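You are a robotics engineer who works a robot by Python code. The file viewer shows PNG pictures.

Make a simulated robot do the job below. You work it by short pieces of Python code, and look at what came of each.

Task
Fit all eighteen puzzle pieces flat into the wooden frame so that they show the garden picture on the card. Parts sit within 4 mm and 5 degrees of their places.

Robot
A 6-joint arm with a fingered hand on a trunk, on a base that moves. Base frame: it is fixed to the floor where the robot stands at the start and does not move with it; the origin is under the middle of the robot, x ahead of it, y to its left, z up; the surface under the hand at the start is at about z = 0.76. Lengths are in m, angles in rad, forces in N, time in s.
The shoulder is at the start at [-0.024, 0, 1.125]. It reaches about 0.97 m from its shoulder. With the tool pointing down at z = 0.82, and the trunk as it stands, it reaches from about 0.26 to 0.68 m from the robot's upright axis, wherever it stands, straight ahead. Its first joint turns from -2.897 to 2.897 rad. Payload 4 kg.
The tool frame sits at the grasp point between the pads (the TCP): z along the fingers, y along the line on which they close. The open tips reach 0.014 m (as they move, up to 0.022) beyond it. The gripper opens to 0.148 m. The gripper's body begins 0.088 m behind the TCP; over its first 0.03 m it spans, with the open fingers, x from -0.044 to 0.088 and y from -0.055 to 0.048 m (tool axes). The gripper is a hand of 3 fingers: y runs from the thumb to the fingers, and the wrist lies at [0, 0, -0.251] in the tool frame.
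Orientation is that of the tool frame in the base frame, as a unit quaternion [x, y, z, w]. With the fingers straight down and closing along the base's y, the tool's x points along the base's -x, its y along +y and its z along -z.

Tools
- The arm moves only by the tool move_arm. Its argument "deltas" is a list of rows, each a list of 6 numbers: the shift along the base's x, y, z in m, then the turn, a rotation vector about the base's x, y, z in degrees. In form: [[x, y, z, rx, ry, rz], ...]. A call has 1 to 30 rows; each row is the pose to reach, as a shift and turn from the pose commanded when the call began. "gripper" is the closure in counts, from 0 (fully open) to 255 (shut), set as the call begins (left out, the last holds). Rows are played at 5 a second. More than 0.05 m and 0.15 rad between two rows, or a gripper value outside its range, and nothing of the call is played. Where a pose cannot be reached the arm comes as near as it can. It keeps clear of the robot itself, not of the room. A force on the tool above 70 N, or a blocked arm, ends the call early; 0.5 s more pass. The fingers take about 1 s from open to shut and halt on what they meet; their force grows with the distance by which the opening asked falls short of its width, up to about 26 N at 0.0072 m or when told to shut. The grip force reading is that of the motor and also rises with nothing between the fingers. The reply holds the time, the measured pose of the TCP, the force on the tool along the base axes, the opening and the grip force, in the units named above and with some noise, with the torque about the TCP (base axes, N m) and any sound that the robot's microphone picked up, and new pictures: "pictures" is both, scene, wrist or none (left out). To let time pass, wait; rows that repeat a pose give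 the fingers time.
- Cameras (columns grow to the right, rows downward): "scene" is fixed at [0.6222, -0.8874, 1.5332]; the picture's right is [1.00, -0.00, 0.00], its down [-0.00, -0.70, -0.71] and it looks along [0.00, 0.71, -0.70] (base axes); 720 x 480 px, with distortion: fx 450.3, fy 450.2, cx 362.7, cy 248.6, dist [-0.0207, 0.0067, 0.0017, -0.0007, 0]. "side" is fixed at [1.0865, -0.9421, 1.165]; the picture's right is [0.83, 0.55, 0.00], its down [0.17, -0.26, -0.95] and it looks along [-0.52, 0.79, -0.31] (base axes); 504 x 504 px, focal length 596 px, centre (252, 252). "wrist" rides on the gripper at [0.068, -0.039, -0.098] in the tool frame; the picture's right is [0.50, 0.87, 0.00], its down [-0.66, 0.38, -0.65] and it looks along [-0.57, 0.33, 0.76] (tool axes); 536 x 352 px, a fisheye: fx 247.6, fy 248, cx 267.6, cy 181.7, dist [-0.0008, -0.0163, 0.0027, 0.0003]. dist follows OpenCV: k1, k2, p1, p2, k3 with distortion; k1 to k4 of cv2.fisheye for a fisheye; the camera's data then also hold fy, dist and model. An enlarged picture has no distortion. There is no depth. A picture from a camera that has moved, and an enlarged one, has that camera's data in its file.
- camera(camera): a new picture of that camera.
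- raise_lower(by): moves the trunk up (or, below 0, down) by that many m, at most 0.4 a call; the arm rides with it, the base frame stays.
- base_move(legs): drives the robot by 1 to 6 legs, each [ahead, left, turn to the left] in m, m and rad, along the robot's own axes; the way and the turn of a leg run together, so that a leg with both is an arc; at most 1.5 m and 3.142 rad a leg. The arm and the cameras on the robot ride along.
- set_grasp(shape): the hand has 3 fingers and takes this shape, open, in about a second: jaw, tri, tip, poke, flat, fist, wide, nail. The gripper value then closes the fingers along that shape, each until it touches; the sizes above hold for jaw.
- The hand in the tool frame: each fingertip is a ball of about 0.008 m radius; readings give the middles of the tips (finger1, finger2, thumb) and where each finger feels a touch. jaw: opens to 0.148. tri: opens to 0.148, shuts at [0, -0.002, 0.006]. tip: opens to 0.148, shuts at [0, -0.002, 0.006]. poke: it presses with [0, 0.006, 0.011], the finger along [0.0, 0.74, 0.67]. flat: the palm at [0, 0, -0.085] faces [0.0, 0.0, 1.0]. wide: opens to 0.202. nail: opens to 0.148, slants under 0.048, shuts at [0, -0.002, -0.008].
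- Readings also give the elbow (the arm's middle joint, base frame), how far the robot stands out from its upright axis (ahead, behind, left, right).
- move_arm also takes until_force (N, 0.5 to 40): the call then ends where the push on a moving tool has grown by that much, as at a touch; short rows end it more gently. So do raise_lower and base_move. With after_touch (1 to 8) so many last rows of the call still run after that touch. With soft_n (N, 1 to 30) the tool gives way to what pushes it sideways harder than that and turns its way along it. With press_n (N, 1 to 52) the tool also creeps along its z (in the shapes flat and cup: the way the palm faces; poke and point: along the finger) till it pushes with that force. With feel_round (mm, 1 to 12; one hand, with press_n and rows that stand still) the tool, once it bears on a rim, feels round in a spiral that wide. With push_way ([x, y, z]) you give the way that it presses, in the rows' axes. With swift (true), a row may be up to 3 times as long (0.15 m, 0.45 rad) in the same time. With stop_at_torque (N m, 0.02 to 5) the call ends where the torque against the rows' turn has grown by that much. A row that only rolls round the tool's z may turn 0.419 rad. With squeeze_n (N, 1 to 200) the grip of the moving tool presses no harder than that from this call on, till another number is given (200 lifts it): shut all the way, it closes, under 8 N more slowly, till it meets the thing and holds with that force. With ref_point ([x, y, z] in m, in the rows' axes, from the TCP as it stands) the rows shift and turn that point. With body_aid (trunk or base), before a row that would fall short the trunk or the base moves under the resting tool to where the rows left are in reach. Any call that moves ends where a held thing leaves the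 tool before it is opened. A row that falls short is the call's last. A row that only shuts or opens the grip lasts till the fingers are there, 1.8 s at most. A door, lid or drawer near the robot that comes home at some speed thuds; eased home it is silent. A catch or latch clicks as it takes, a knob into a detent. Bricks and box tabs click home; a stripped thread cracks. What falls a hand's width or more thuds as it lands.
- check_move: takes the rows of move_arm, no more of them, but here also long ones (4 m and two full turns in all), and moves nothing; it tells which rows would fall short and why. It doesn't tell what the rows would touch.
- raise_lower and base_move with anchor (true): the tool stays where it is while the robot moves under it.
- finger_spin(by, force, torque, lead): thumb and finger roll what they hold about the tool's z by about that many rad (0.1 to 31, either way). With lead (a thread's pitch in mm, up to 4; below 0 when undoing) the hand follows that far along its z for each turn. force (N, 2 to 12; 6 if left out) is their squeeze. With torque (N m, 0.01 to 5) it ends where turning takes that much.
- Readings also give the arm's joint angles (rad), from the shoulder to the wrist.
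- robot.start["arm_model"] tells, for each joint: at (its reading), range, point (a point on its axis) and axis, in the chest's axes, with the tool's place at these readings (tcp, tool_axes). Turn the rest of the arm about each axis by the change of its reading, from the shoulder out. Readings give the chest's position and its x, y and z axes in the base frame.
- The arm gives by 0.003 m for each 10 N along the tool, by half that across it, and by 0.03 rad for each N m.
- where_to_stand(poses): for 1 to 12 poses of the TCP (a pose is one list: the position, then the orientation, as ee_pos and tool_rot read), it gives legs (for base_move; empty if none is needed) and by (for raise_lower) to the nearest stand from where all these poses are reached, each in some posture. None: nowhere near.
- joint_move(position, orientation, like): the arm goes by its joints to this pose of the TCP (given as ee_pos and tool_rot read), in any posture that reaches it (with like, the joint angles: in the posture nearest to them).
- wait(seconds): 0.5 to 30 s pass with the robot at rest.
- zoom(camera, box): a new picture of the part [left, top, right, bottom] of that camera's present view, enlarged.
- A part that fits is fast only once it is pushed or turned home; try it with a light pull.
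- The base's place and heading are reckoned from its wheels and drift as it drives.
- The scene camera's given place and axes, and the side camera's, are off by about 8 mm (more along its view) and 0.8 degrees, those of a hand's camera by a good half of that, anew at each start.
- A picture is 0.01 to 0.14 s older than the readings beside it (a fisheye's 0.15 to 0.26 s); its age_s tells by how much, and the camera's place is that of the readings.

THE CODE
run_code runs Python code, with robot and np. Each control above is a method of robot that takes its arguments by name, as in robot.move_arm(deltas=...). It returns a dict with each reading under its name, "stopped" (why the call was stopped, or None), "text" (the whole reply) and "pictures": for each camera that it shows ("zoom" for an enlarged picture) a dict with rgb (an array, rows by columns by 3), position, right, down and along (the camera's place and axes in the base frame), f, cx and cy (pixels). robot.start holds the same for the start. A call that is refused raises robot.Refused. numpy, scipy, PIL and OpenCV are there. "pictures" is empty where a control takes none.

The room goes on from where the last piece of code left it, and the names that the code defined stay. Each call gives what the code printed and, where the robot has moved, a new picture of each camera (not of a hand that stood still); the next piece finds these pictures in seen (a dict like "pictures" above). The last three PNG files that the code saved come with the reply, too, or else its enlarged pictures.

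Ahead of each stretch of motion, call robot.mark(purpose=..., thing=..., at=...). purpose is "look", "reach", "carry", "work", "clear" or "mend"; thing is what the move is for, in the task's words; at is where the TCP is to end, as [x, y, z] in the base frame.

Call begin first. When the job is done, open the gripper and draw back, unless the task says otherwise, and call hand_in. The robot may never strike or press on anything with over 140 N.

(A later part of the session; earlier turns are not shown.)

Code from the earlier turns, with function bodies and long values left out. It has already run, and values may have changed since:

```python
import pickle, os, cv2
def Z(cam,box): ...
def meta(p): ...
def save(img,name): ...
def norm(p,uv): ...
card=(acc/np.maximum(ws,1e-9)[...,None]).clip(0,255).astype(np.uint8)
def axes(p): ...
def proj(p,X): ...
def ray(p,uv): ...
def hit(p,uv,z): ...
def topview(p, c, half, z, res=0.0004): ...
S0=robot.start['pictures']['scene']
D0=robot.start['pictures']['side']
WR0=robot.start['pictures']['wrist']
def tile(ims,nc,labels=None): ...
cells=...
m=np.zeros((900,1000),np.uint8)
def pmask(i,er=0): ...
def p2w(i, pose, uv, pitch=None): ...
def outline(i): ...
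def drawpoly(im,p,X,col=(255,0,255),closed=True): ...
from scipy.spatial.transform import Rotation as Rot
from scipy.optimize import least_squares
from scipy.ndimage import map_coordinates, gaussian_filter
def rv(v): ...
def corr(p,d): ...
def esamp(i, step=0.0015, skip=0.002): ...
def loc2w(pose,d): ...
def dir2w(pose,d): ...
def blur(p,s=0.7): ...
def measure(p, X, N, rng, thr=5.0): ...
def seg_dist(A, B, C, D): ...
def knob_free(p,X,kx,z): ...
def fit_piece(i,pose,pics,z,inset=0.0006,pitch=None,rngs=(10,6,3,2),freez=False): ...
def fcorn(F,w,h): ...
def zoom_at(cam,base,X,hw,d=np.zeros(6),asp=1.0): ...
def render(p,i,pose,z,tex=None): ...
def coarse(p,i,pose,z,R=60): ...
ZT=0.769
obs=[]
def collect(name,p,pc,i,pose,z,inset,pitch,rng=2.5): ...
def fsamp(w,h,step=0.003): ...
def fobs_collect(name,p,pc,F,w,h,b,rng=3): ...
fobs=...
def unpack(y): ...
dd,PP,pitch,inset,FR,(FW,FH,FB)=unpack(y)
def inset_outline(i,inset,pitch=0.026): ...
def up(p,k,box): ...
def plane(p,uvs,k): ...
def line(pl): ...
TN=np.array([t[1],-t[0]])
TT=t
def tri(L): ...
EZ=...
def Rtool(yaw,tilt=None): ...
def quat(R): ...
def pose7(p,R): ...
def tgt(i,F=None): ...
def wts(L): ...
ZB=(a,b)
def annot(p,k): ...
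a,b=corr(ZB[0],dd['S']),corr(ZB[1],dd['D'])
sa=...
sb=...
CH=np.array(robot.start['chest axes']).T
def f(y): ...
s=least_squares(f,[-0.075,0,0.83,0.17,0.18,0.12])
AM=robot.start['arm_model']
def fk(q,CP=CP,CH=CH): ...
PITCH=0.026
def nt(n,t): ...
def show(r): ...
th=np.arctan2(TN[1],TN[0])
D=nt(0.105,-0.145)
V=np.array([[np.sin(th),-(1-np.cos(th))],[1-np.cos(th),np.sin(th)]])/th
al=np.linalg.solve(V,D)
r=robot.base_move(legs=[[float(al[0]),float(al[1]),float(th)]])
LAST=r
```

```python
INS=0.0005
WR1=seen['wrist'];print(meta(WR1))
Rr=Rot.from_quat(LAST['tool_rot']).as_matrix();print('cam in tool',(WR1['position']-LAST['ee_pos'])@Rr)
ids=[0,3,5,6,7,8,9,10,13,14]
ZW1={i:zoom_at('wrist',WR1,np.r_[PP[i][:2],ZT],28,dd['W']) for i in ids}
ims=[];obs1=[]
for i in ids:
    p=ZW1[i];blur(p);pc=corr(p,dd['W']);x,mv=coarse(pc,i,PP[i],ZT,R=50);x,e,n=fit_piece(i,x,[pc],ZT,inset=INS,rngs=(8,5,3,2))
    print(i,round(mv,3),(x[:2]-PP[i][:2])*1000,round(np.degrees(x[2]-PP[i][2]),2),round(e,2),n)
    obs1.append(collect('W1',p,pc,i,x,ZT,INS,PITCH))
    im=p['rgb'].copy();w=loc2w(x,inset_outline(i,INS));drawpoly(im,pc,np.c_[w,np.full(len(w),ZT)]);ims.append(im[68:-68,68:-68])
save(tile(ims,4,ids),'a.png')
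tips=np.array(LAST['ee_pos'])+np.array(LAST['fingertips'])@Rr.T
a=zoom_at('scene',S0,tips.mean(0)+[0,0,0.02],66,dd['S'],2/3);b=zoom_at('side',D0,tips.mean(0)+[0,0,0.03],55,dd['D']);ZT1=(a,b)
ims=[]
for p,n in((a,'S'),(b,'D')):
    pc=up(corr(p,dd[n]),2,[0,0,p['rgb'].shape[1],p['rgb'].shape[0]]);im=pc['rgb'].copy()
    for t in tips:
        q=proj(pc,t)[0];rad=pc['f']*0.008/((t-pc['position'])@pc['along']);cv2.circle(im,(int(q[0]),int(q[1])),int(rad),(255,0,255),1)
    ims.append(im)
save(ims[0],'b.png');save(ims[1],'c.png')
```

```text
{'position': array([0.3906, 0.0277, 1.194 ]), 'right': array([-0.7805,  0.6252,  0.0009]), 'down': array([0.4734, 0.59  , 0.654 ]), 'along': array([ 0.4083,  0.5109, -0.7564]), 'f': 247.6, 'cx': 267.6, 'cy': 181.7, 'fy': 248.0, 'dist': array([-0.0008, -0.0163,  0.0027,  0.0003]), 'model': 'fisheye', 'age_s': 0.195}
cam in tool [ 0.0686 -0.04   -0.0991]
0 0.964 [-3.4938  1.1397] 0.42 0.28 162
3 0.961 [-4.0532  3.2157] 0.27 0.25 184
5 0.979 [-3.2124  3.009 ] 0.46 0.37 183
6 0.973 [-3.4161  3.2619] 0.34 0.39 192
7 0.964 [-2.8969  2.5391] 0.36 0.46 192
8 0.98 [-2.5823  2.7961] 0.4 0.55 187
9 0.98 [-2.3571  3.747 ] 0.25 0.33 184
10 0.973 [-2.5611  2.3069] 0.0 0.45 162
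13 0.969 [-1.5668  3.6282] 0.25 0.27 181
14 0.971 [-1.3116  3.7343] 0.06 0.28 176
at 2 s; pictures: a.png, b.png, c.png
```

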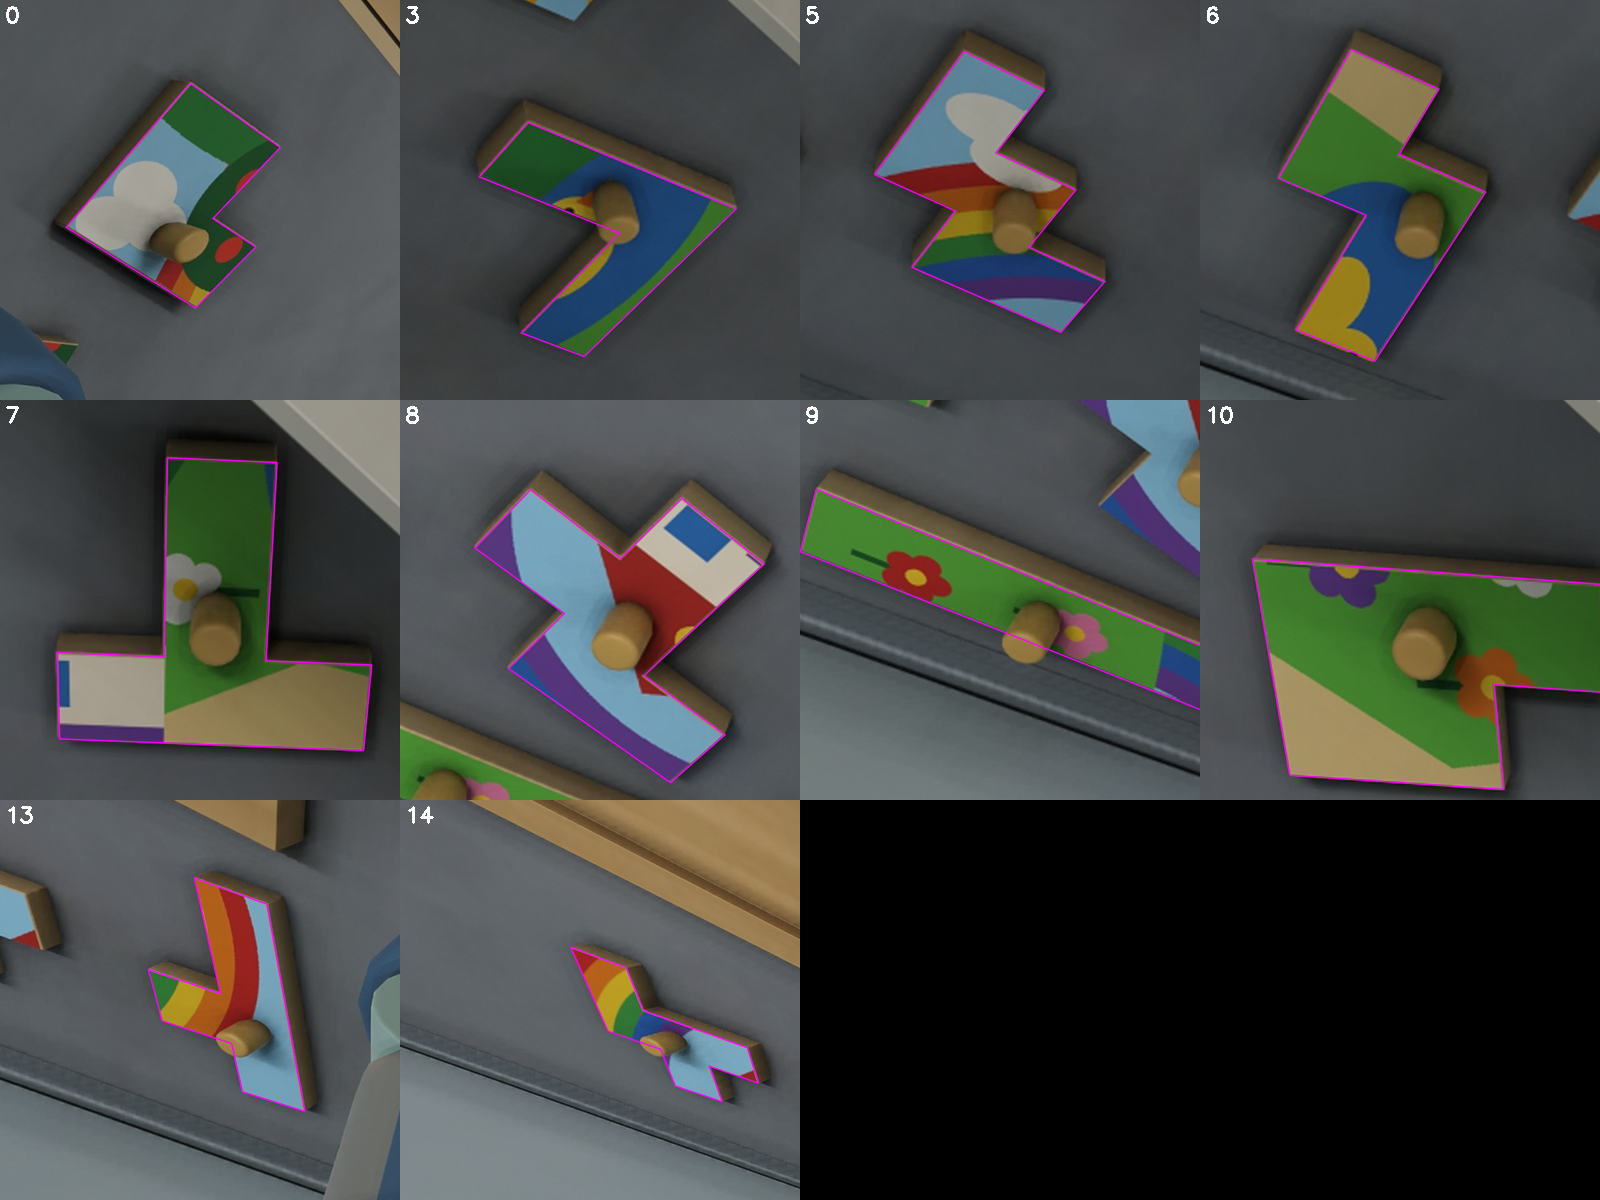

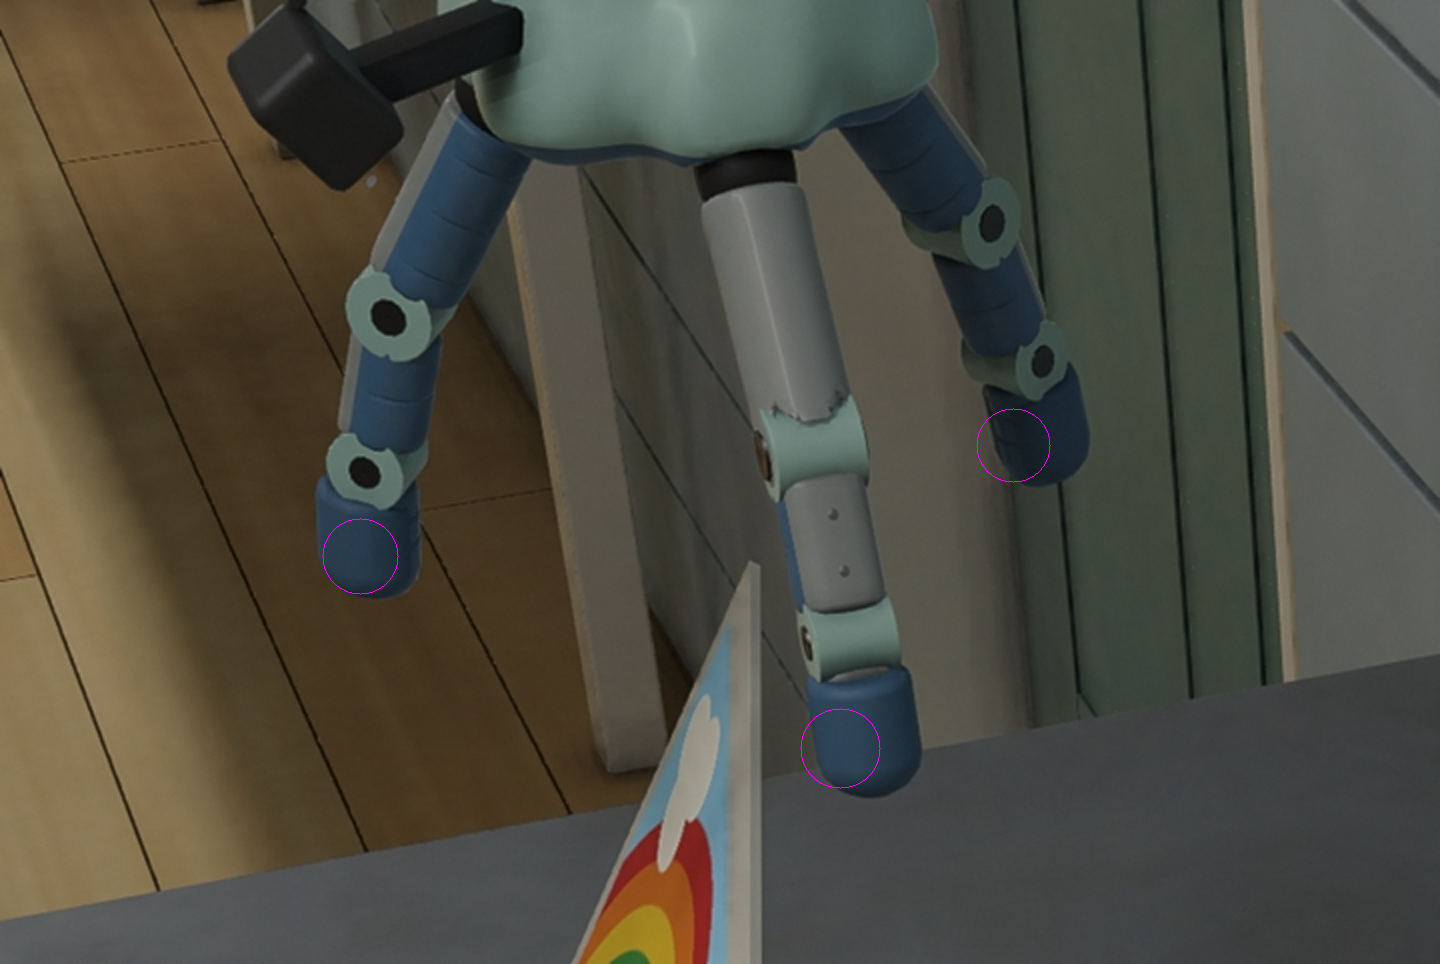

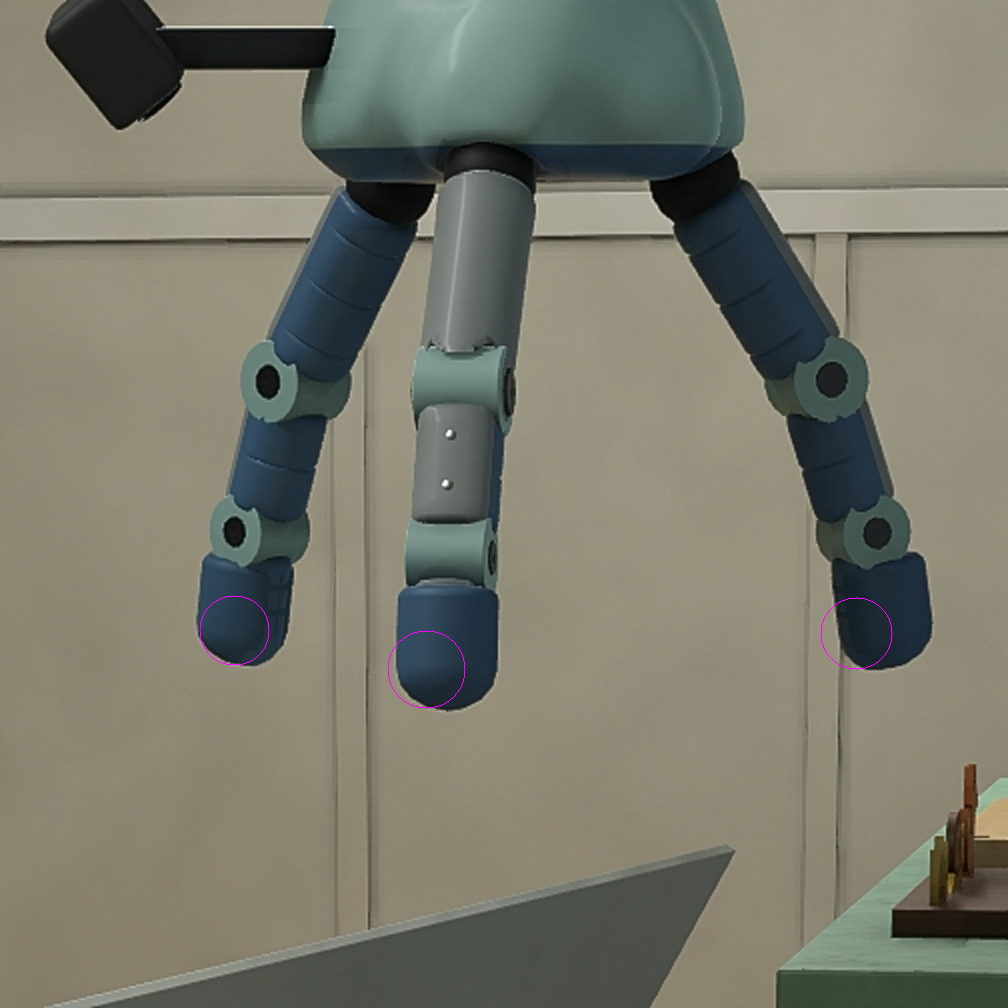

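```python
allobs=obs+obs1
def unpack(y): return dict(S=y[:6],D=y[6:12],W=y[12:18],W1=y[18:24]),y[24:78].reshape(18,3),y[78:81],y[81:85],y[85:88]
def f(y):
    d,P,ins,F,(w,h,b)=unpack(y);r=[]
    for name,p,i,q,n,U,N in allobs:
        X=np.c_[loc2w(P[i],U*0.026-N*ins['SDW'.index(name[0])]),np.full(len(U),ZT)]
        r.append(((proj(corr(p,d[name]),X)-q)*n).sum(1)*(0.6 if name[0]=='W' else 1))
    for name,p,outer,q,n,U in fobs:
        X=np.c_[loc2w(F,U*[w+2*b*outer,h+2*b*outer]),np.full(len(U),F[3])]
        r.append(((proj(corr(p,d[name]),X)-q)*n).sum(1))
    sig=np.array([.005,.005,.008,.008,.008,.008])
    r+= [d['S']/sig*.5,d['D']/sig*.5,d['W']/sig*.9,d['W1']/sig*.5]
    return np.concatenate(r)
y=np.r_[dd['S'],dd['D'],dd['W'],dd['W'],PP.ravel(),[0.0005]*3,FR,FW,FH,FB]
y=least_squares(f,y,x_scale=0.01,max_nfev=6).x
s=least_squares(f,y,x_scale=0.01,loss='soft_l1',f_scale=0.5,max_nfev=15);y=s.x
PPo=PP.copy();dd,PP,ins,FR,(FW,FH,FB)=unpack(y)
print(dd,ins,FR,FW,FH,FB,np.median(np.abs(s.fun)));print(np.abs(PP-PPo).max(0))
# hand-eye log: given camera pose (odometry frame) against the pose found in the world
def H(R,t): M=np.eye(4);M[:3,:3]=R;M[:3,3]=t;return M
def Hc_(p): return H(Rot.from_matrix(axes(p)).as_matrix(),p['position'])
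def Hd(d): return H(rv(d[3:6]),d[:3])
def dH(M): return np.r_[M[:3,3],Rot.from_matrix(M[:3,:3]).as_rotvec()]
inv=np.linalg.inv
HE=[dict(st=0,g=Hc_(WR0),w=Hc_(corr(WR0,dd['W']))),dict(st=1,g=Hc_(WR1),w=Hc_(corr(WR1,dd['W1'])))]
def HT(t): return H(rv([0,0,t[3]]),t[:3])
TB={0:np.zeros(4),1:np.array([0.004,-0.002,0,0])};dWm=np.zeros(6)
def solve_he(extra=None):
    global dWm
    sts=sorted({h['st'] for h in HE})
    def f(y):
        r=[y[:3]/0.004,y[3:6]/0.006]
        for k,s_ in enumerate(sts): r.append(y[6+4*k:10+4*k]/[0.02,0.02,0.005,0.02])
        for k in range(1,len(sts)): r.append([(y[8+4*k]-y[8])/0.001])
        for h in HE:
            k=sts.index(h['st']);e=dH(inv(h['w'])@HT(y[6+4*k:10+4*k])@h['g']@Hd(y[:6]));r.append(e/[.0006,.0006,.0006,.002,.002,.002]);h['e']=e
        return np.concatenate(r)
    s=least_squares(f,np.zeros(6+4*len(sts)),x_scale=0.01);f(s.x);dWm=s.x[:6]
    for k,s_ in enumerate(sts): TB[s_]=s.x[6+4*k:10+4*k]
solve_he();print(dWm,TB,[h['e'] for h in HE])
```

```text
{'S': array([-0.0027,  0.0021,  0.0082, -0.0025, -0.005 ,  0.0063]), 'D': array([ 0.0027, -0.0024,  0.0006, -0.0007, -0.0046,  0.007 ]), 'W': array([-0.0001,  0.0003, -0.0024, -0.006 ,  0.0057,  0.0053]), 'W1': array([-0.0023,  0.0005, -0.0021, -0.0058,  0.0022,  0.0086])} [0.0005 0.0005 0.0005] [ 0.6575 -0.3036  0.2998  0.7768] 0.26128057775515756 0.2355442299854503 0.01782770239592966 0.3099241091165505
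[0.0021 0.0011 0.0025]
[-0.      0.0007 -0.0008 -0.0056  0.0052  0.005 ] {0: array([-0.0011, -0.0008,  0.0009,  0.0001]), 1: array([ 0.001 , -0.0004,  0.0008, -0.0046])} [array([-0.    , -0.    ,  0.    ,  0.0004, -0.0005, -0.0004]), array([ 0.    ,  0.    , -0.    ,  0.0002, -0.0001, -0.0001])]
at 2 s; pictures: none, as the robot has not moved
```

```python
ST=1;TH=np.arctan2(TN[1],TN[0])
def w2b(M): return inv(HT(TB[ST]))@M
def b2w(M): return HT(TB[ST])@M
def Hread(r): return H(Rot.from_quat(r['tool_rot']).as_matrix(),r['ee_pos'])
def chest(r): 
    return np.array(r['chest position']),Rot.from_matrix(np.array(r['chest axes']).T).as_matrix()
def ik(M,q0,cp,ch):
    q=np.array(q0,float);J_=[0,1,3,4,5,6]
    for it in range(40):
        p,R,P,A=fk(q,cp,ch);e=np.r_[M[:3,3]-p,Rot.from_matrix(M[:3,:3]@R.T).as_rotvec()]
        if np.linalg.norm(e)<2e-4:break
        J=np.array([np.r_[np.cross(A[k],p-P[k]),A[k]] for k in J_]).T
        dq=J.T@np.linalg.solve(J@J.T+1e-5*np.eye(6),e);q[J_]+=dq*min(1,0.3/np.abs(dq).max())
    return q,np.linalg.norm(e),P
# easel as a cloud
botL=EZ['botR']+EZ['topL']-EZ['topR'];g=np.linspace(0,1,30)
EC=[EZ['botR']+a*(botL-EZ['botR'])+b*(EZ['topR']-EZ['botR']) for a in g for b in g]
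for a in(0.18,0.82):
    A=EZ['botR']+a*(botL-EZ['botR']);B=A+0.78*(EZ['topR']-EZ['botR']);C=EZ['backR']+a*(EZ['backL']-EZ['backR'])
    EC+=[B+b*(C-B) for b in g]
EC+=[EZ['backR']+a*(EZ['backL']-EZ['backR']) for a in g]
from scipy.spatial import cKDTree
ET=cKDTree(np.array(EC));WALL=0.838
def hand_spheres(gap=0.035):
    S=[(0,0,-0.11,0.053),(0,0,-0.15,0.04),(0,0,-0.19,0.04),(0,0,-0.251,0.06),(0.073,-0.042,-0.103,0.024)]
    for a in np.radians([30,150,270]):
        for r_,z,rr in((gap/2+0.008,0.004,0.011),(0.03+gap*0.3,-0.022,0.012),(0.04+gap*0.17,-0.048,0.013)): S.append((r_*np.cos(a),r_*np.sin(a),z,rr))
    return np.array(S)
def clearance(Mw,Pj,held=None,gap=0.035):
    S=hand_spheres(gap);X=S[:,:3]@Mw[:3,:3].T+Mw[:3,3];rad=S[:,3]
    if held is not None: X=np.r_[X,held@Mw[:3,:3].T+Mw[:3,3]];rad=np.r_[rad,np.full(len(held),0.002)]
    arm=np.r_[np.linspace(Pj[4],Pj[5],5),np.linspace(Pj[1],Pj[3],6)]
    X=np.r_[X,arm];rad=np.r_[rad,np.full(5,0.055),np.full(6,0.07)]
    return (ET.query(X)[0]-rad).min(),(WALL-X[:,:2]@TN-rad).min()
def Mof(p,alpha,tilt=None):
    # alpha: bearing of the hand camera from the table's normal, degrees
    return H(Rtool(np.radians(alpha-210)+TH,tilt),p)
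def alpha_of(M):
    x=-M[:3,0];return (np.degrees(np.arctan2(x[1],x[0])-TH)+210)
from scipy.interpolate import BSpline
def curve(ctrl,n=400):
    ctrl=np.array(ctrl,float);k=min(3,len(ctrl)-1);m=len(ctrl)-k
    return BSpline(np.r_[[0]*k,np.linspace(0,1,m+1),[1]*k],ctrl,k)(np.linspace(0,1,n))
def smooth(s): s=np.clip(s,0,1);return s*s*(3-2*s)
def make_path(M0,M1,vias,dyaw,turn=(0.05,0.95),vmax=0.046,wmax=0.135,ends=(0.012,0.008)):
    # a spline from M0 to M1 (world); the hand turns by dyaw (rad, about z) on the way
    P=curve([M0[:3,3]]+list(vias)+[M1[:3,3]]);s=np.r_[0,np.cumsum(np.linalg.norm(np.diff(P,axis=0),axis=1))];L=s[-1]
    u=(s/L-turn[0])/(turn[1]-turn[0]);u=np.clip(u,0,1);u=0.6*u+0.4*smooth(u)
    rest=Rot.from_matrix((rv([0,0,dyaw])@M0[:3,:3]).T@M1[:3,:3]).as_rotvec()
    ang=u*np.hypot(dyaw,np.linalg.norm(rest))
    v=np.minimum(vmax,np.minimum(np.sqrt(ends[0]**2+0.022*s),np.sqrt(ends[1]**2+0.016*(L-s))))
    dt=np.maximum(np.diff(s)/v[1:],np.diff(ang)/wmax);t=np.r_[0,np.cumsum(dt)];n=int(np.ceil(t[-1]))
    out=[]
    for tk in np.linspace(0,t[-1],n+1)[1:]:
        uk=np.interp(tk,t,u);out.append(H(rv([0,0,dyaw*uk])@M0[:3,:3]@rv(rest*uk),[np.interp(tk,t,P[:,j]) for j in range(3)]))
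    return out
def to_rows(path,C):
    rows=[];prev=np.zeros(3)
    for M in path:
        B=w2b(M);v=Rot.from_matrix(B[:3,:3]@C[:3,:3].T).as_rotvec();a=np.linalg.norm(v)
        if a>1e-6:
            v2=v*(a-2*np.pi)/a
            if np.linalg.norm(v2-prev)<np.linalg.norm(v-prev): v=v2
        prev=v;rows.append([float(x) for x in np.r_[B[:3,3]-C[:3,3],np.degrees(v)]])
    return rows
def vet(path,held=None,gap=0.035,verbose=True):
    q=np.array(LAST['joint angles']);cp,ch=chest(LAST);Q=[];E=[];Cc=[]
    for M in path:
        q,e,P=ik(w2b(M),q,cp,ch);Pw=P@HT(TB[ST])[:3,:3].T+TB[ST][:3];Q.append(q);E.append(e);Cc.append(clearance(M,Pw,held,gap))
    Q=np.array(Q);Cc=np.array(Cc);rg=np.array(AM['range']);J_=[0,1,3,4,5,6]
    mar=np.minimum(Q-rg[:,0],rg[:,1]-Q)[:,J_].min()
    if verbose: print('rows',len(path),'ik err %.4f'%max(E),'joint margin %.2f'%mar,'elbow min %.2f'%Q[:,3].min(),'easel %.3f wall %.3f'%tuple(Cc.min(0)),'q end',Q[-1].round(2))
    return max(E)<1e-3 and mar>0.03 and Cc[:,0].min()>0.015 and Cc[:,1].min()>0.008
cp,ch=chest(LAST);p_,R_,_,_=fk(LAST['joint angles'],cp,ch)
CAMT=np.array([0.068,-0.039,-0.098]);Rr=Hread(LAST)[:3,:3]
print(p_,LAST['ee_pos'],WR1['position']-Rr@CAMT)
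CMD=H(Rtool(0.3685),(p_+LAST['ee_pos']+WR1['position']-Rr@CAMT)/3)
def ntz(n,t,z): return np.r_[nt(n,t),z]
M0=b2w(CMD);print(alpha_of(M0))
M1=Mof(np.r_[PP[3][:2],0.825],100)
path=make_path(M0,M1,[ntz(0.56,0.03,1.11),ntz(0.65,0.17,0.98),np.r_[PP[3][:2],0.88]],np.radians(100-alpha_of(M0)))
print(vet(path,gap=0.1));rows=to_rows(path,CMD);print(robot.check_move(deltas=rows)['text'])
print(vet(path+[Mof(np.r_[PP[3][:2],0.786],100)]))
```

```text
[0.4399 0.0884 1.0948] [0.4402, 0.0897, 1.0949] [0.44   0.0886 1.096 ]
209.77049313700863
rows 19 ik err 0.0001 joint margin 0.53 elbow min 0.78 easel 0.046 wall 0.108 q end [-0.55  1.16  0.    0.78 -0.08  1.09  0.93]
True
every row is in reach
fingertips at the last pose, as now bent (base frame): [[0.583, 0.52, 0.818], [0.586, 0.378, 0.818], [0.462, 0.446, 0.818]]
rows 20 ik err 0.0001 joint margin 0.53 elbow min 0.74 easel 0.050 wall 0.108 q end [-0.55  1.23  0.    0.74 -0.08  1.06  0.93]
True
at 2 s; pictures: scene, wrist, side
```

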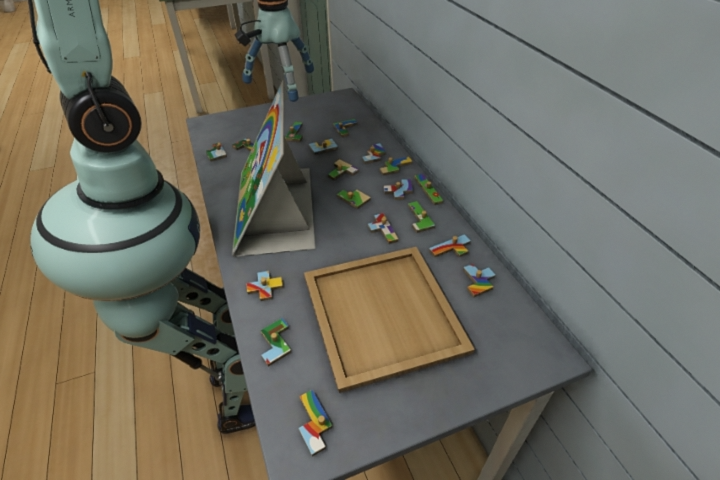

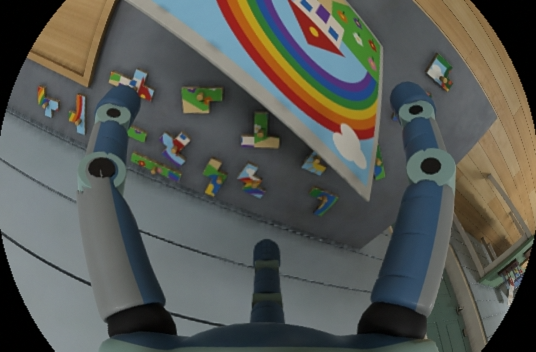

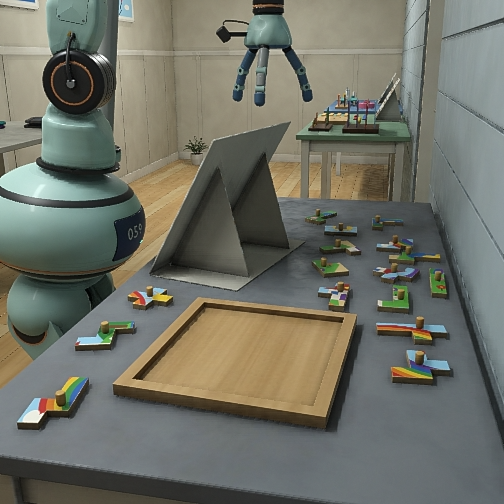

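```python
LOG=[]
def run(path,**kw):
    global CMD,LAST
    rows=to_rows(path,CMD);r=robot.move_arm(deltas=rows,**kw);LAST=r;C=w2b(path[-1])
    e=dH(Hread(r)@inv(H(C[:3,:3],[0,0,0])));e[:3]-=C[:3,3]
    print('t',r['clock'],'stopped',r['stopped'],'read-cmd mm',(e[:3]*1000).round(1),'deg',np.degrees(e[3:]).round(2),'F',r['ft_force'],'gap',r['finger_gap'],'grip',r['grip_force'],'trunk',r['trunk travel left (down, up)'])
    CMD=C;LOG.append((kw,C,r));return r
def at(M): return [float(v) for v in w2b(M)[:3,3]]
names={0:'P piece with the cloud',1:'Z piece with the tree top',2:'L piece with the pink flower',3:'V piece with the pond',4:'U piece with the sun',5:'W piece with cloud and rainbow',6:'N piece with the duck',7:'T piece with the path',8:'F piece with the roof',9:'I piece with flowers',10:'P piece with the path',11:'L piece with flowers',12:'Y piece with the house',13:'Y piece with the rainbow top',14:'F piece with the rainbow',15:'X piece with the sun',16:'Z piece with the tree trunk',17:'N piece with the rainbow'}
def mark(purpose,i,M): robot.mark(purpose=purpose,thing='puzzle piece: '+names[i],at=at(M))
mark('reach',3,M1);r=run(path,gripper=205);print(r['text'])
```

```text
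t 6.3 stopped None read-cmd mm [1.  0.7 0.8] deg [-0.25  0.24 -0.13] F [0.1, 0.4, 0.1] gap 0.0273 grip 0.1 trunk [-0.275, 0.042]
clock: 6.3
ee_pos: [0.5447, 0.4483, 0.825]
tool_rot: [0.7, 0.715, -0.003, 0.0]
ft_force: [0.1, 0.4, 0.1]
wrist_torque: [-0.02, 0.01, 0.04]
finger_gap: 0.0273
grip_force: 0.1
shape: jaw
fingertips: [[0.0192, 0.0116, 0.0061], [-0.019, 0.0111, 0.0053], [-0.0012, -0.0223, 0.0061]]
joint angles: [-0.553, 1.164, 0.0, 0.763, -0.077, 1.107, 0.932]
elbow: [0.3522, 0.187, 1.1983]
joints allow a turn about the tool's z of: [2.094, -3.84]
trunk travel left (down, up): [-0.275, 0.042]
robot x, y, heading: [0.1504, -0.0967, 0.369]
stands out: [0.623, 0.278, 0.472, 0.26]
chest position: [0.0979, -0.1164, 1.1292]
chest axes: [[0.9245, 0.3576, -0.1323], [-0.3608, 0.9327, 0.0], [0.1234, 0.0477, 0.9912]]
at 6 s; pictures: scene, wrist, side
```

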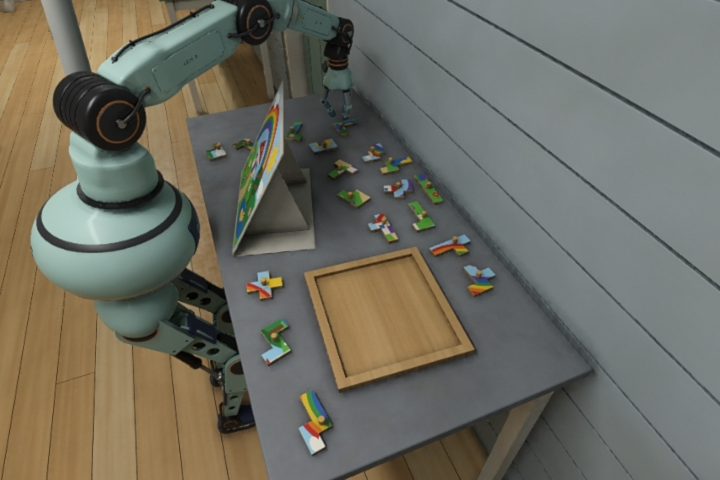

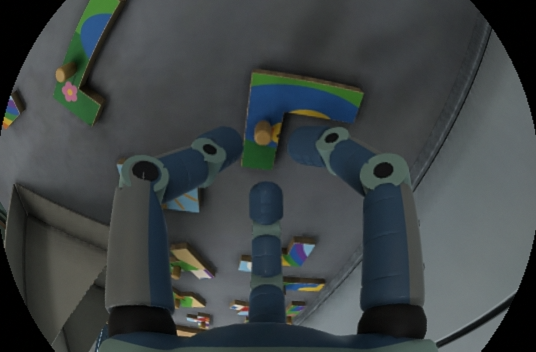

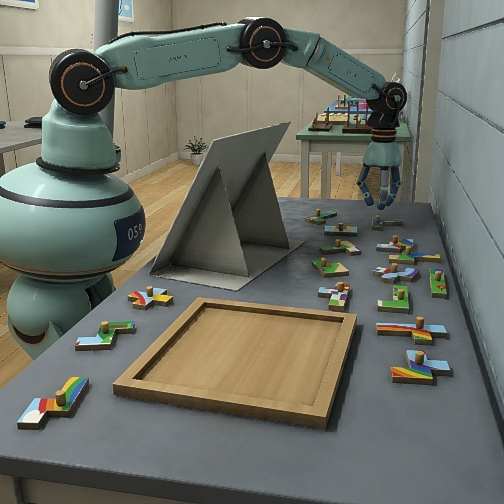

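```python
def wnom(p):  # wrist picture with its pose in the world by the hand-eye model
    M=HT(TB[ST])@Hc_(p)@Hd(dWm);return setpose(p,M)
def setpose(p,M):
    q=dict(p);q['position']=M[:3,3].copy();q['right'],q['down'],q['along']=M[:3,:3].T.copy();return q
def wzoom(base,X,hw):
    q=proj(wnom(base),X)[0];u=np.clip(q[0],hw,536-hw);v=np.clip(q[1],hw,352-hw)
    p=Z('wrist',[round(u-hw),round(v-hw),round(u+hw),round(v+hw)]);blur(p);return p
def centre(i,pose): return loc2w(pose,(inset_outline(i,0).max(0)+inset_outline(i,0).min(0))[None]/2)[0]
WB=seen['wrist']
a=Z('wrist',[170,50,370,250]);save(cv2.resize(a['rgb'],None,fx=2,fy=2),'a.png')
Mt=b2w(Hread(LAST));tips=np.array(LAST['fingertips'])@Mt[:3,:3].T+Mt[:3,3]
ims=[]
for cam,base,n in(('scene',S0,'S'),('side',D0,'D')):
    p=zoom_at(cam,base,Mt[:3,3]+[0,0,0.01],45,dd[n]);pc=up(corr(p,dd[n]),2,[0,0,p['rgb'].shape[1],p['rgb'].shape[0]]);im=pc['rgb'].copy()
    for t in tips:
        q=proj(pc,t)[0];rad=pc['f']*0.008/((t-pc['position'])@pc['along']);cv2.circle(im,(int(q[0]),int(q[1])),int(rad),(255,0,255),1)
    ims.append(im)
save(ims[0],'b.png');save(ims[1],'c.png')
```

```text
at 6 s; pictures: a.png, b.png, c.png
```

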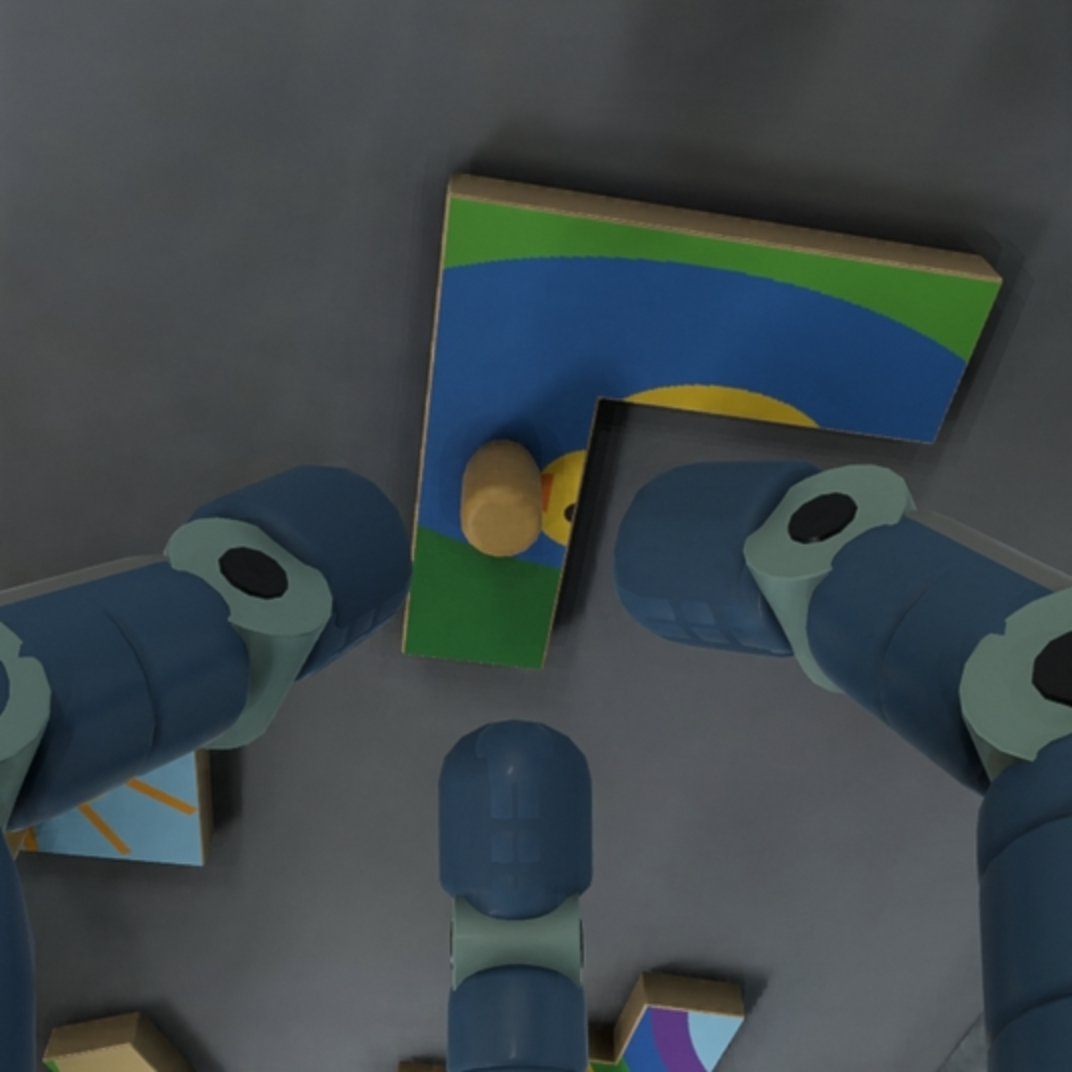

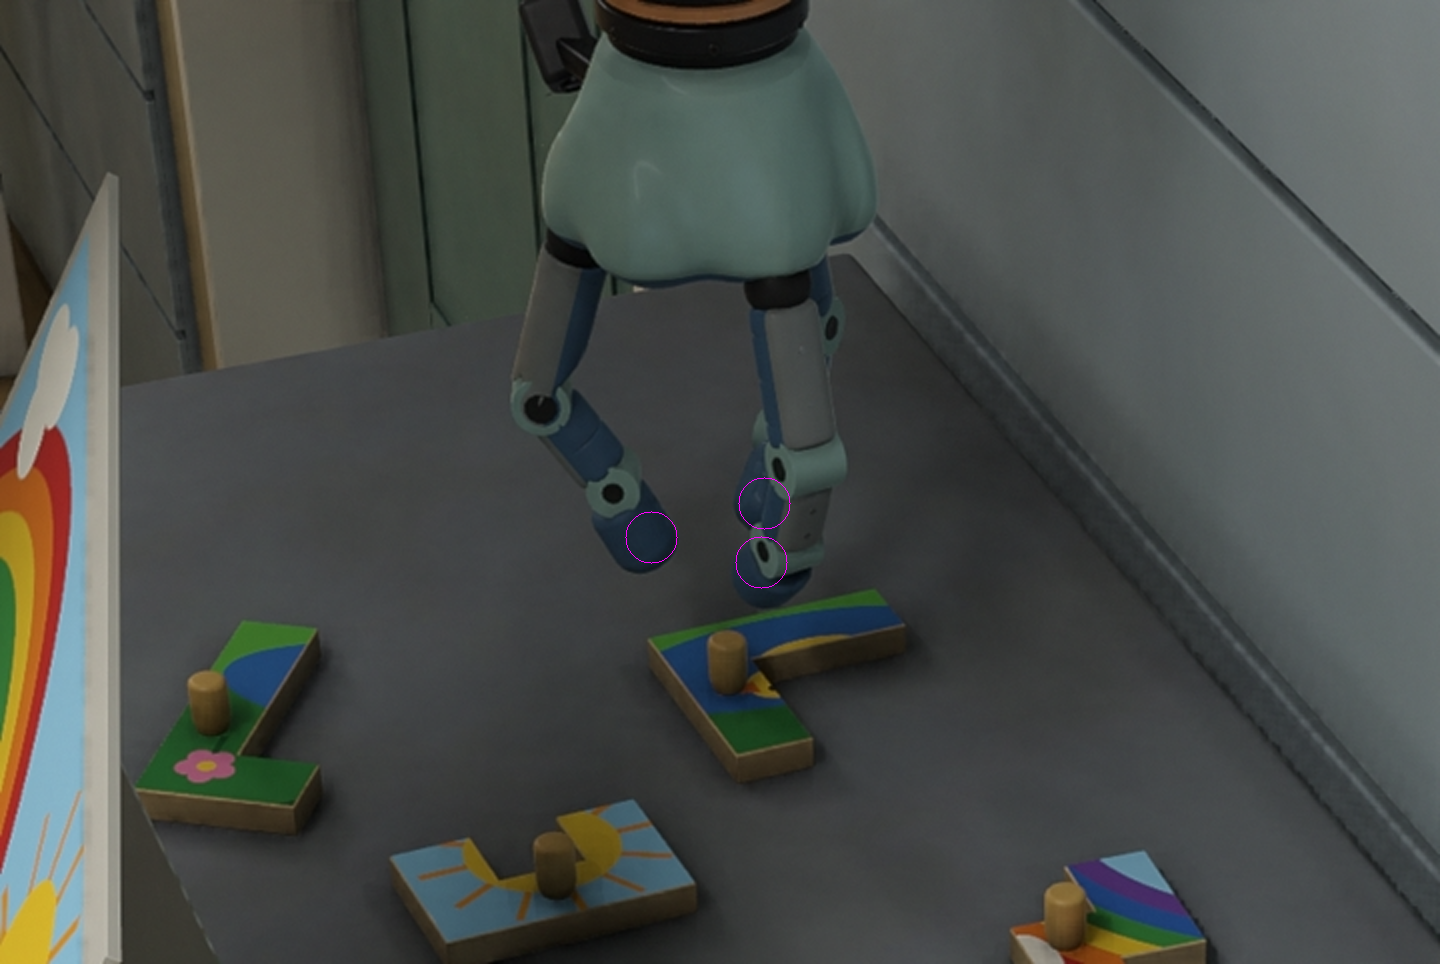

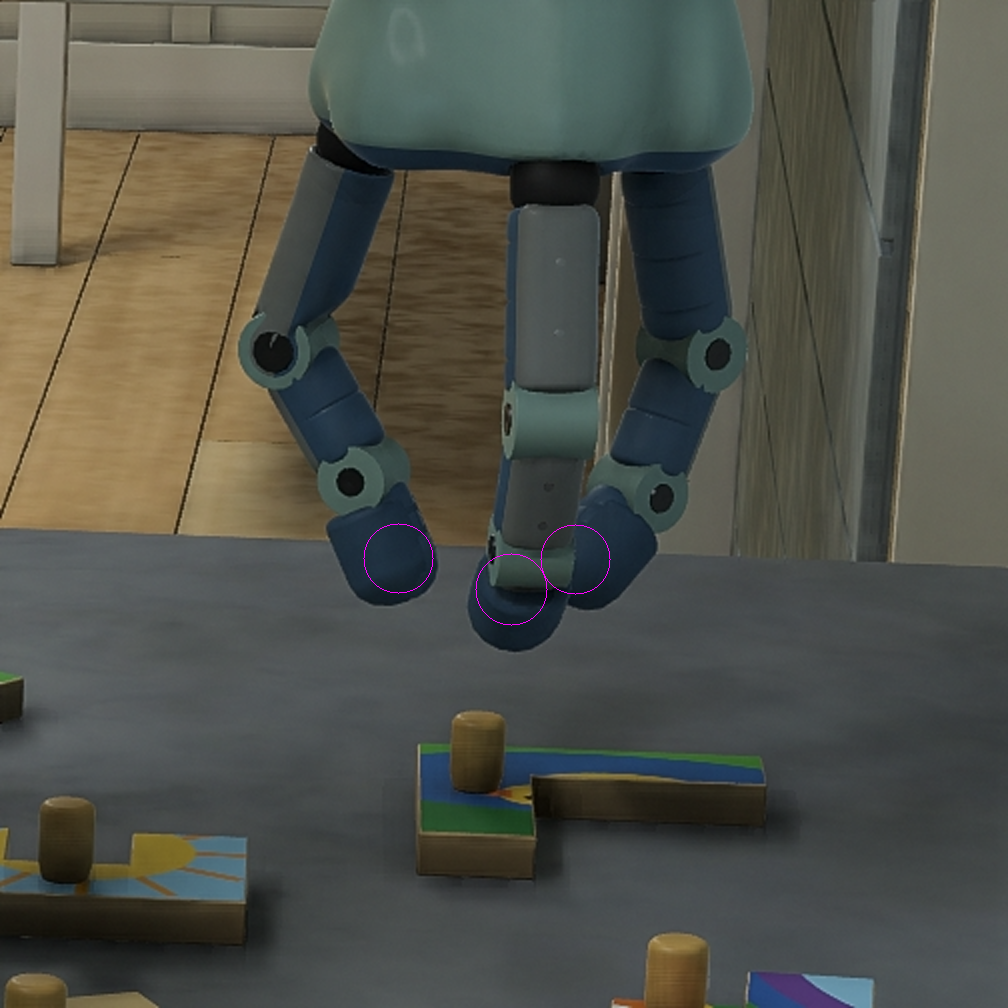

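```python
cb=cv2.GaussianBlur(card.astype(np.float32),(0,0),1.3)
gx=cv2.Sobel(cb,cv2.CV_32F,1,0)/8;gy=cv2.Sobel(cb,cv2.CV_32F,0,1)/8
Jxx=cv2.GaussianBlur((gx*gx).sum(2),(0,0),1.5);Jyy=cv2.GaussianBlur((gy*gy).sum(2),(0,0),1.5);Jxy=cv2.GaussianBlur((gx*gy).sum(2),(0,0),1.5)
ang=0.5*np.arctan2(2*Jxy,Jxx-Jyy);coh=np.hypot(Jxx-Jyy,2*Jxy)/(Jxx+Jyy+1e-6);mag=np.sqrt((gx*gx+gy*gy).sum(2))
occ=cv2.dilate(m,np.ones((9,9),np.uint8))>0 if m.shape==(900,1000) else None
ys,xs=np.nonzero((mag>7)&(coh>0.93)&~occ);nx,ny=np.cos(ang[ys,xs]),np.sin(ang[ys,xs])
m0=mag[ys,xs];m1=map_coordinates(mag,[ys+ny,xs+nx],order=1);m2=map_coordinates(mag,[ys-ny,xs-nx],order=1)
k=(m0>=m1)&(m0>=m2);off=0.5*(m2-m1)/np.minimum(m2-2*m0+m1,-1e-6)
TP=np.c_[xs+off*nx,ys+off*ny][k];TNn=np.c_[nx,ny][k]
keep=[];tr=cKDTree(TP);used=np.zeros(len(TP),bool)
for j in range(len(TP)):
    if not used[j]: keep.append(j);used[tr.query_ball_point(TP[j],4.0)]=True
TP=TP[keep];TNn=TNn[keep];print(len(TP))
TI=-np.ones(len(TP),int)
for i in range(18):
    mk=pmask(i,8);c=(np.array(cells[i][0])+.5)*100
    ok=(mk[TP[:,1].astype(int).clip(0,899),TP[:,0].astype(int).clip(0,999)]>0)&(np.linalg.norm(TP-c,axis=1)>32);TI[ok]=i
print([(TI==i).sum() for i in range(18)])
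def warp_tex(P,h):
    x=P[:,0]/500-1;y=P[:,1]/450-1
    return P/100+np.c_[h[0]+h[1]*x+h[2]*y+h[6]*x*x+h[7]*x*y,h[3]+h[4]*x+h[5]*y+h[6]*x*y+h[7]*y*y]
def Hp(pose,z): t=pose[2];return H(np.array([[np.sin(t),np.cos(t),0],[-np.cos(t),np.sin(t),0],[0,0,1]]),[pose[0],pose[1],z])
def pose_of(M): return np.array([M[0,3],M[1,3],np.arctan2(M[1,1],M[0,1])])
def ap(M,X): return X@M[:3,:3].T+M[:3,3]
def to3(d): return np.c_[d[:,0],-d[:,1],np.zeros(len(d))]
def texpts(i,h):
    k=TI==i;n=to3(TNn[k]);return to3((warp_tex(TP[k],h)-(np.array(cells[i][0])+.5))*0.026),np.c_[-n[:,1],n[:,0],n[:,2]]
hT=np.zeros(8)
vw=[(n,p,i) for n,p,i,*_ in allobs if i!=1]
for rng in(3,2):
    T=[]
    for n,p,i in vw:
        pc=corr(p,dd[n]);M=Hp(PP[i],ZT);L,Tg=texpts(i,hT);X=ap(M,L)
        if n=='D': continue
        q,nn,ok=measure(pc,X,Tg@M[:3,:3].T,rng);ok&=knob_free(pc,X,PP[i],ZT);T.append((pc,i,M,q,nn,ok))
    def f(h): return np.concatenate([((proj(pc,ap(M,texpts(i,h)[0]))-q)*nn).sum(1)[ok] for pc,i,M,q,nn,ok in T])
    s=least_squares(f,hT,loss='cauchy',f_scale=0.5);hT=s.x;print(hT*26,np.median(np.abs(s.fun)),len(s.fun))
for pc,i,M,q,nn,ok in T:
    e=((proj(pc,ap(M,texpts(i,hT)[0]))-q)*nn).sum(1)[ok];print(i,ok.sum(),np.median(np.abs(e)).round(2),end=' | ')
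```

```text
3858
[np.int64(177), np.int64(201), np.int64(122), np.int64(118), np.int64(89), np.int64(197), np.int64(87), np.int64(114), np.int64(135), np.int64(158), np.int64(140), np.int64(81), np.int64(173), np.int64(157), np.int64(146), np.int64(144), np.int64(211), np.int64(195)]
[-0.6561  0.0708 -0.2542 -0.7155 -0.4771 -0.1268  0.0053  0.8551] 0.44414706747356913 3816
[-0.6743  0.0513 -0.2324 -0.7459 -0.4898 -0.127   0.0174  0.8818] 0.433205221148057 4098
0 131 0.45 | 2 104 0.36 | 3 105 0.15 | 4 89 0.41 | 5 188 0.45 | 6 82 0.47 | 7 106 0.47 | 8 129 0.49 | 9 135 0.76 | 10 114 0.52 | 11 75 0.4 | 12 154 0.32 | 13 157 0.97 | 14 146 0.46 | 15 121 0.65 | 16 192 0.42 | 17 180 0.16 | 0 159 0.57 | 2 108 0.35 | 15 123 0.14 | 16 184 0.38 | 0 161 0.81 | 3 111 0.26 | 5 176 0.22 | 6 77 0.7 | 7 114 1.06 | 8 126 0.62 | 9 155 0.29 | 10 128 0.5 | 13 143 0.27 | 14 125 0.54 |
at 6 s; pictures: none, as the robot has not moved
```

```python
R_={}
for pc,i,M,q,nn,ok in T:
    L=texpts(i,hT)[0];c=L.mean(0)
    def f(y): return np.r_[((proj(pc,ap(M,(L-c)@rv([0,0,y[2]/30]).T*(1+y[3]/30)+c+np.r_[y[:2],0]/1000))-q)*nn).sum(1)[ok],y*0.5]
    s=least_squares(f,np.zeros(4),loss='cauchy',f_scale=0.5);R_.setdefault(i,[]).append((s.x.round(2),np.median(np.abs(s.fun)).round(2)))
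for i in sorted(R_): print(i,cells[i][0],round(np.degrees(PP[i][2])),*R_[i])
```

```text
0 (8, 3) 28 (array([-0.37, -0.27,  0.1 , -0.04]), np.float64(0.06)) (array([-0.44, -0.03,  0.07, -0.03]), np.float64(0.08)) (array([-0.43, -0.18,  0.1 , -0.06]), np.float64(0.09))
2 (9, 6) 257 (array([ 0.34,  0.04, -0.21, -0.11]), np.float64(0.1)) (array([ 0.03,  0.15, -0.13, -0.1 ]), np.float64(0.08))
3 (8, 7) 293 (array([ 0.15, -0.13,  0.16, -0.14]), np.float64(0.06)) (array([-0.03, -0.11,  0.03, -0.1 ]), np.float64(0.16))
4 (9, 1) 24 (array([-0.35,  0.27, -0.08,  0.07]), np.float64(0.09))
5 (1, 1) 198 (array([ 0.53, -0.02,  0.12,  0.04]), np.float64(0.07)) (array([-0.1 , -0.12,  0.09,  0.04]), np.float64(0.11))
6 (5, 7) 109 (array([ 0.22,  0.59, -0.12, -0.02]), np.float64(0.06)) (array([ 0.27, -0.02, -0.11, -0.09]), np.float64(0.11))
7 (5, 6) 318 (array([-0.25, -0.33,  0.07, -0.01]), np.float64(0.08)) (array([-0.38,  0.06,  0.  , -0.05]), np.float64(0.15))
8 (4, 3) 2 (array([-0.42, -0.14, -0.04,  0.05]), np.float64(0.07)) (array([ 0.03,  0.22,  0.  , -0.03]), np.float64(0.12))
9 (0, 6) 109 (array([-0.23,  0.48,  0.04, -0.08]), np.float64(0.1)) (array([-0.16, -0.02,  0.07, -0.1 ]), np.float64(0.12))
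10 (2, 7) 137 (array([ 0.07,  0.52, -0.2 ,  0.02]), np.float64(0.11)) (array([ 0.11, -0.12, -0.11, -0.08]), np.float64(0.12))
11 (1, 6) 291 (array([-0.06, -0.42,  0.04, -0.09]), np.float64(0.09))
12 (3, 4) 109 (array([ 0.03,  0.34, -0.  , -0.04]), np.float64(0.08))
13 (5, 0) 117 (array([-0.21,  0.56,  0.02,  0.05]), np.float64(0.08)) (array([ 0.02, -0.12,  0.01,  0.08]), np.float64(0.05))
14 (1, 3) 206 (array([ 0.22, -0.06, -0.13,  0.03]), np.float64(0.07)) (array([-0.21,  0.11, -0.26,  0.  ]), np.float64(0.1))
15 (7, 1) 103 (array([-0.06,  0.4 ,  0.02, -0.01]), np.float64(0.08)) (array([ 0.04, -0.02, -0.04,  0.06]), np.float64(0.09))
16 (6, 5) 217 (array([ 0.16,  0.03,  0.15, -0.03]), np.float64(0.08)) (array([-0.37,  0.18,  0.16, -0.07]), np.float64(0.08))
17 (2, 1) 210 (array([0.08, 0.03, 0.07, 0.07]), np.float64(0.07))
at 6 s; pictures: none, as the robot has not moved
```

```python
from matplotlib.path import Path as MPath
```

```text
Traceback (most recent call last):
  File "code28", line 1, in <module>
    from matplotlib.path import Path as MPath
ModuleNotFoundError: No module named 'matplotlib'
at 6 s; pictures: none, as the robot has not moved
```

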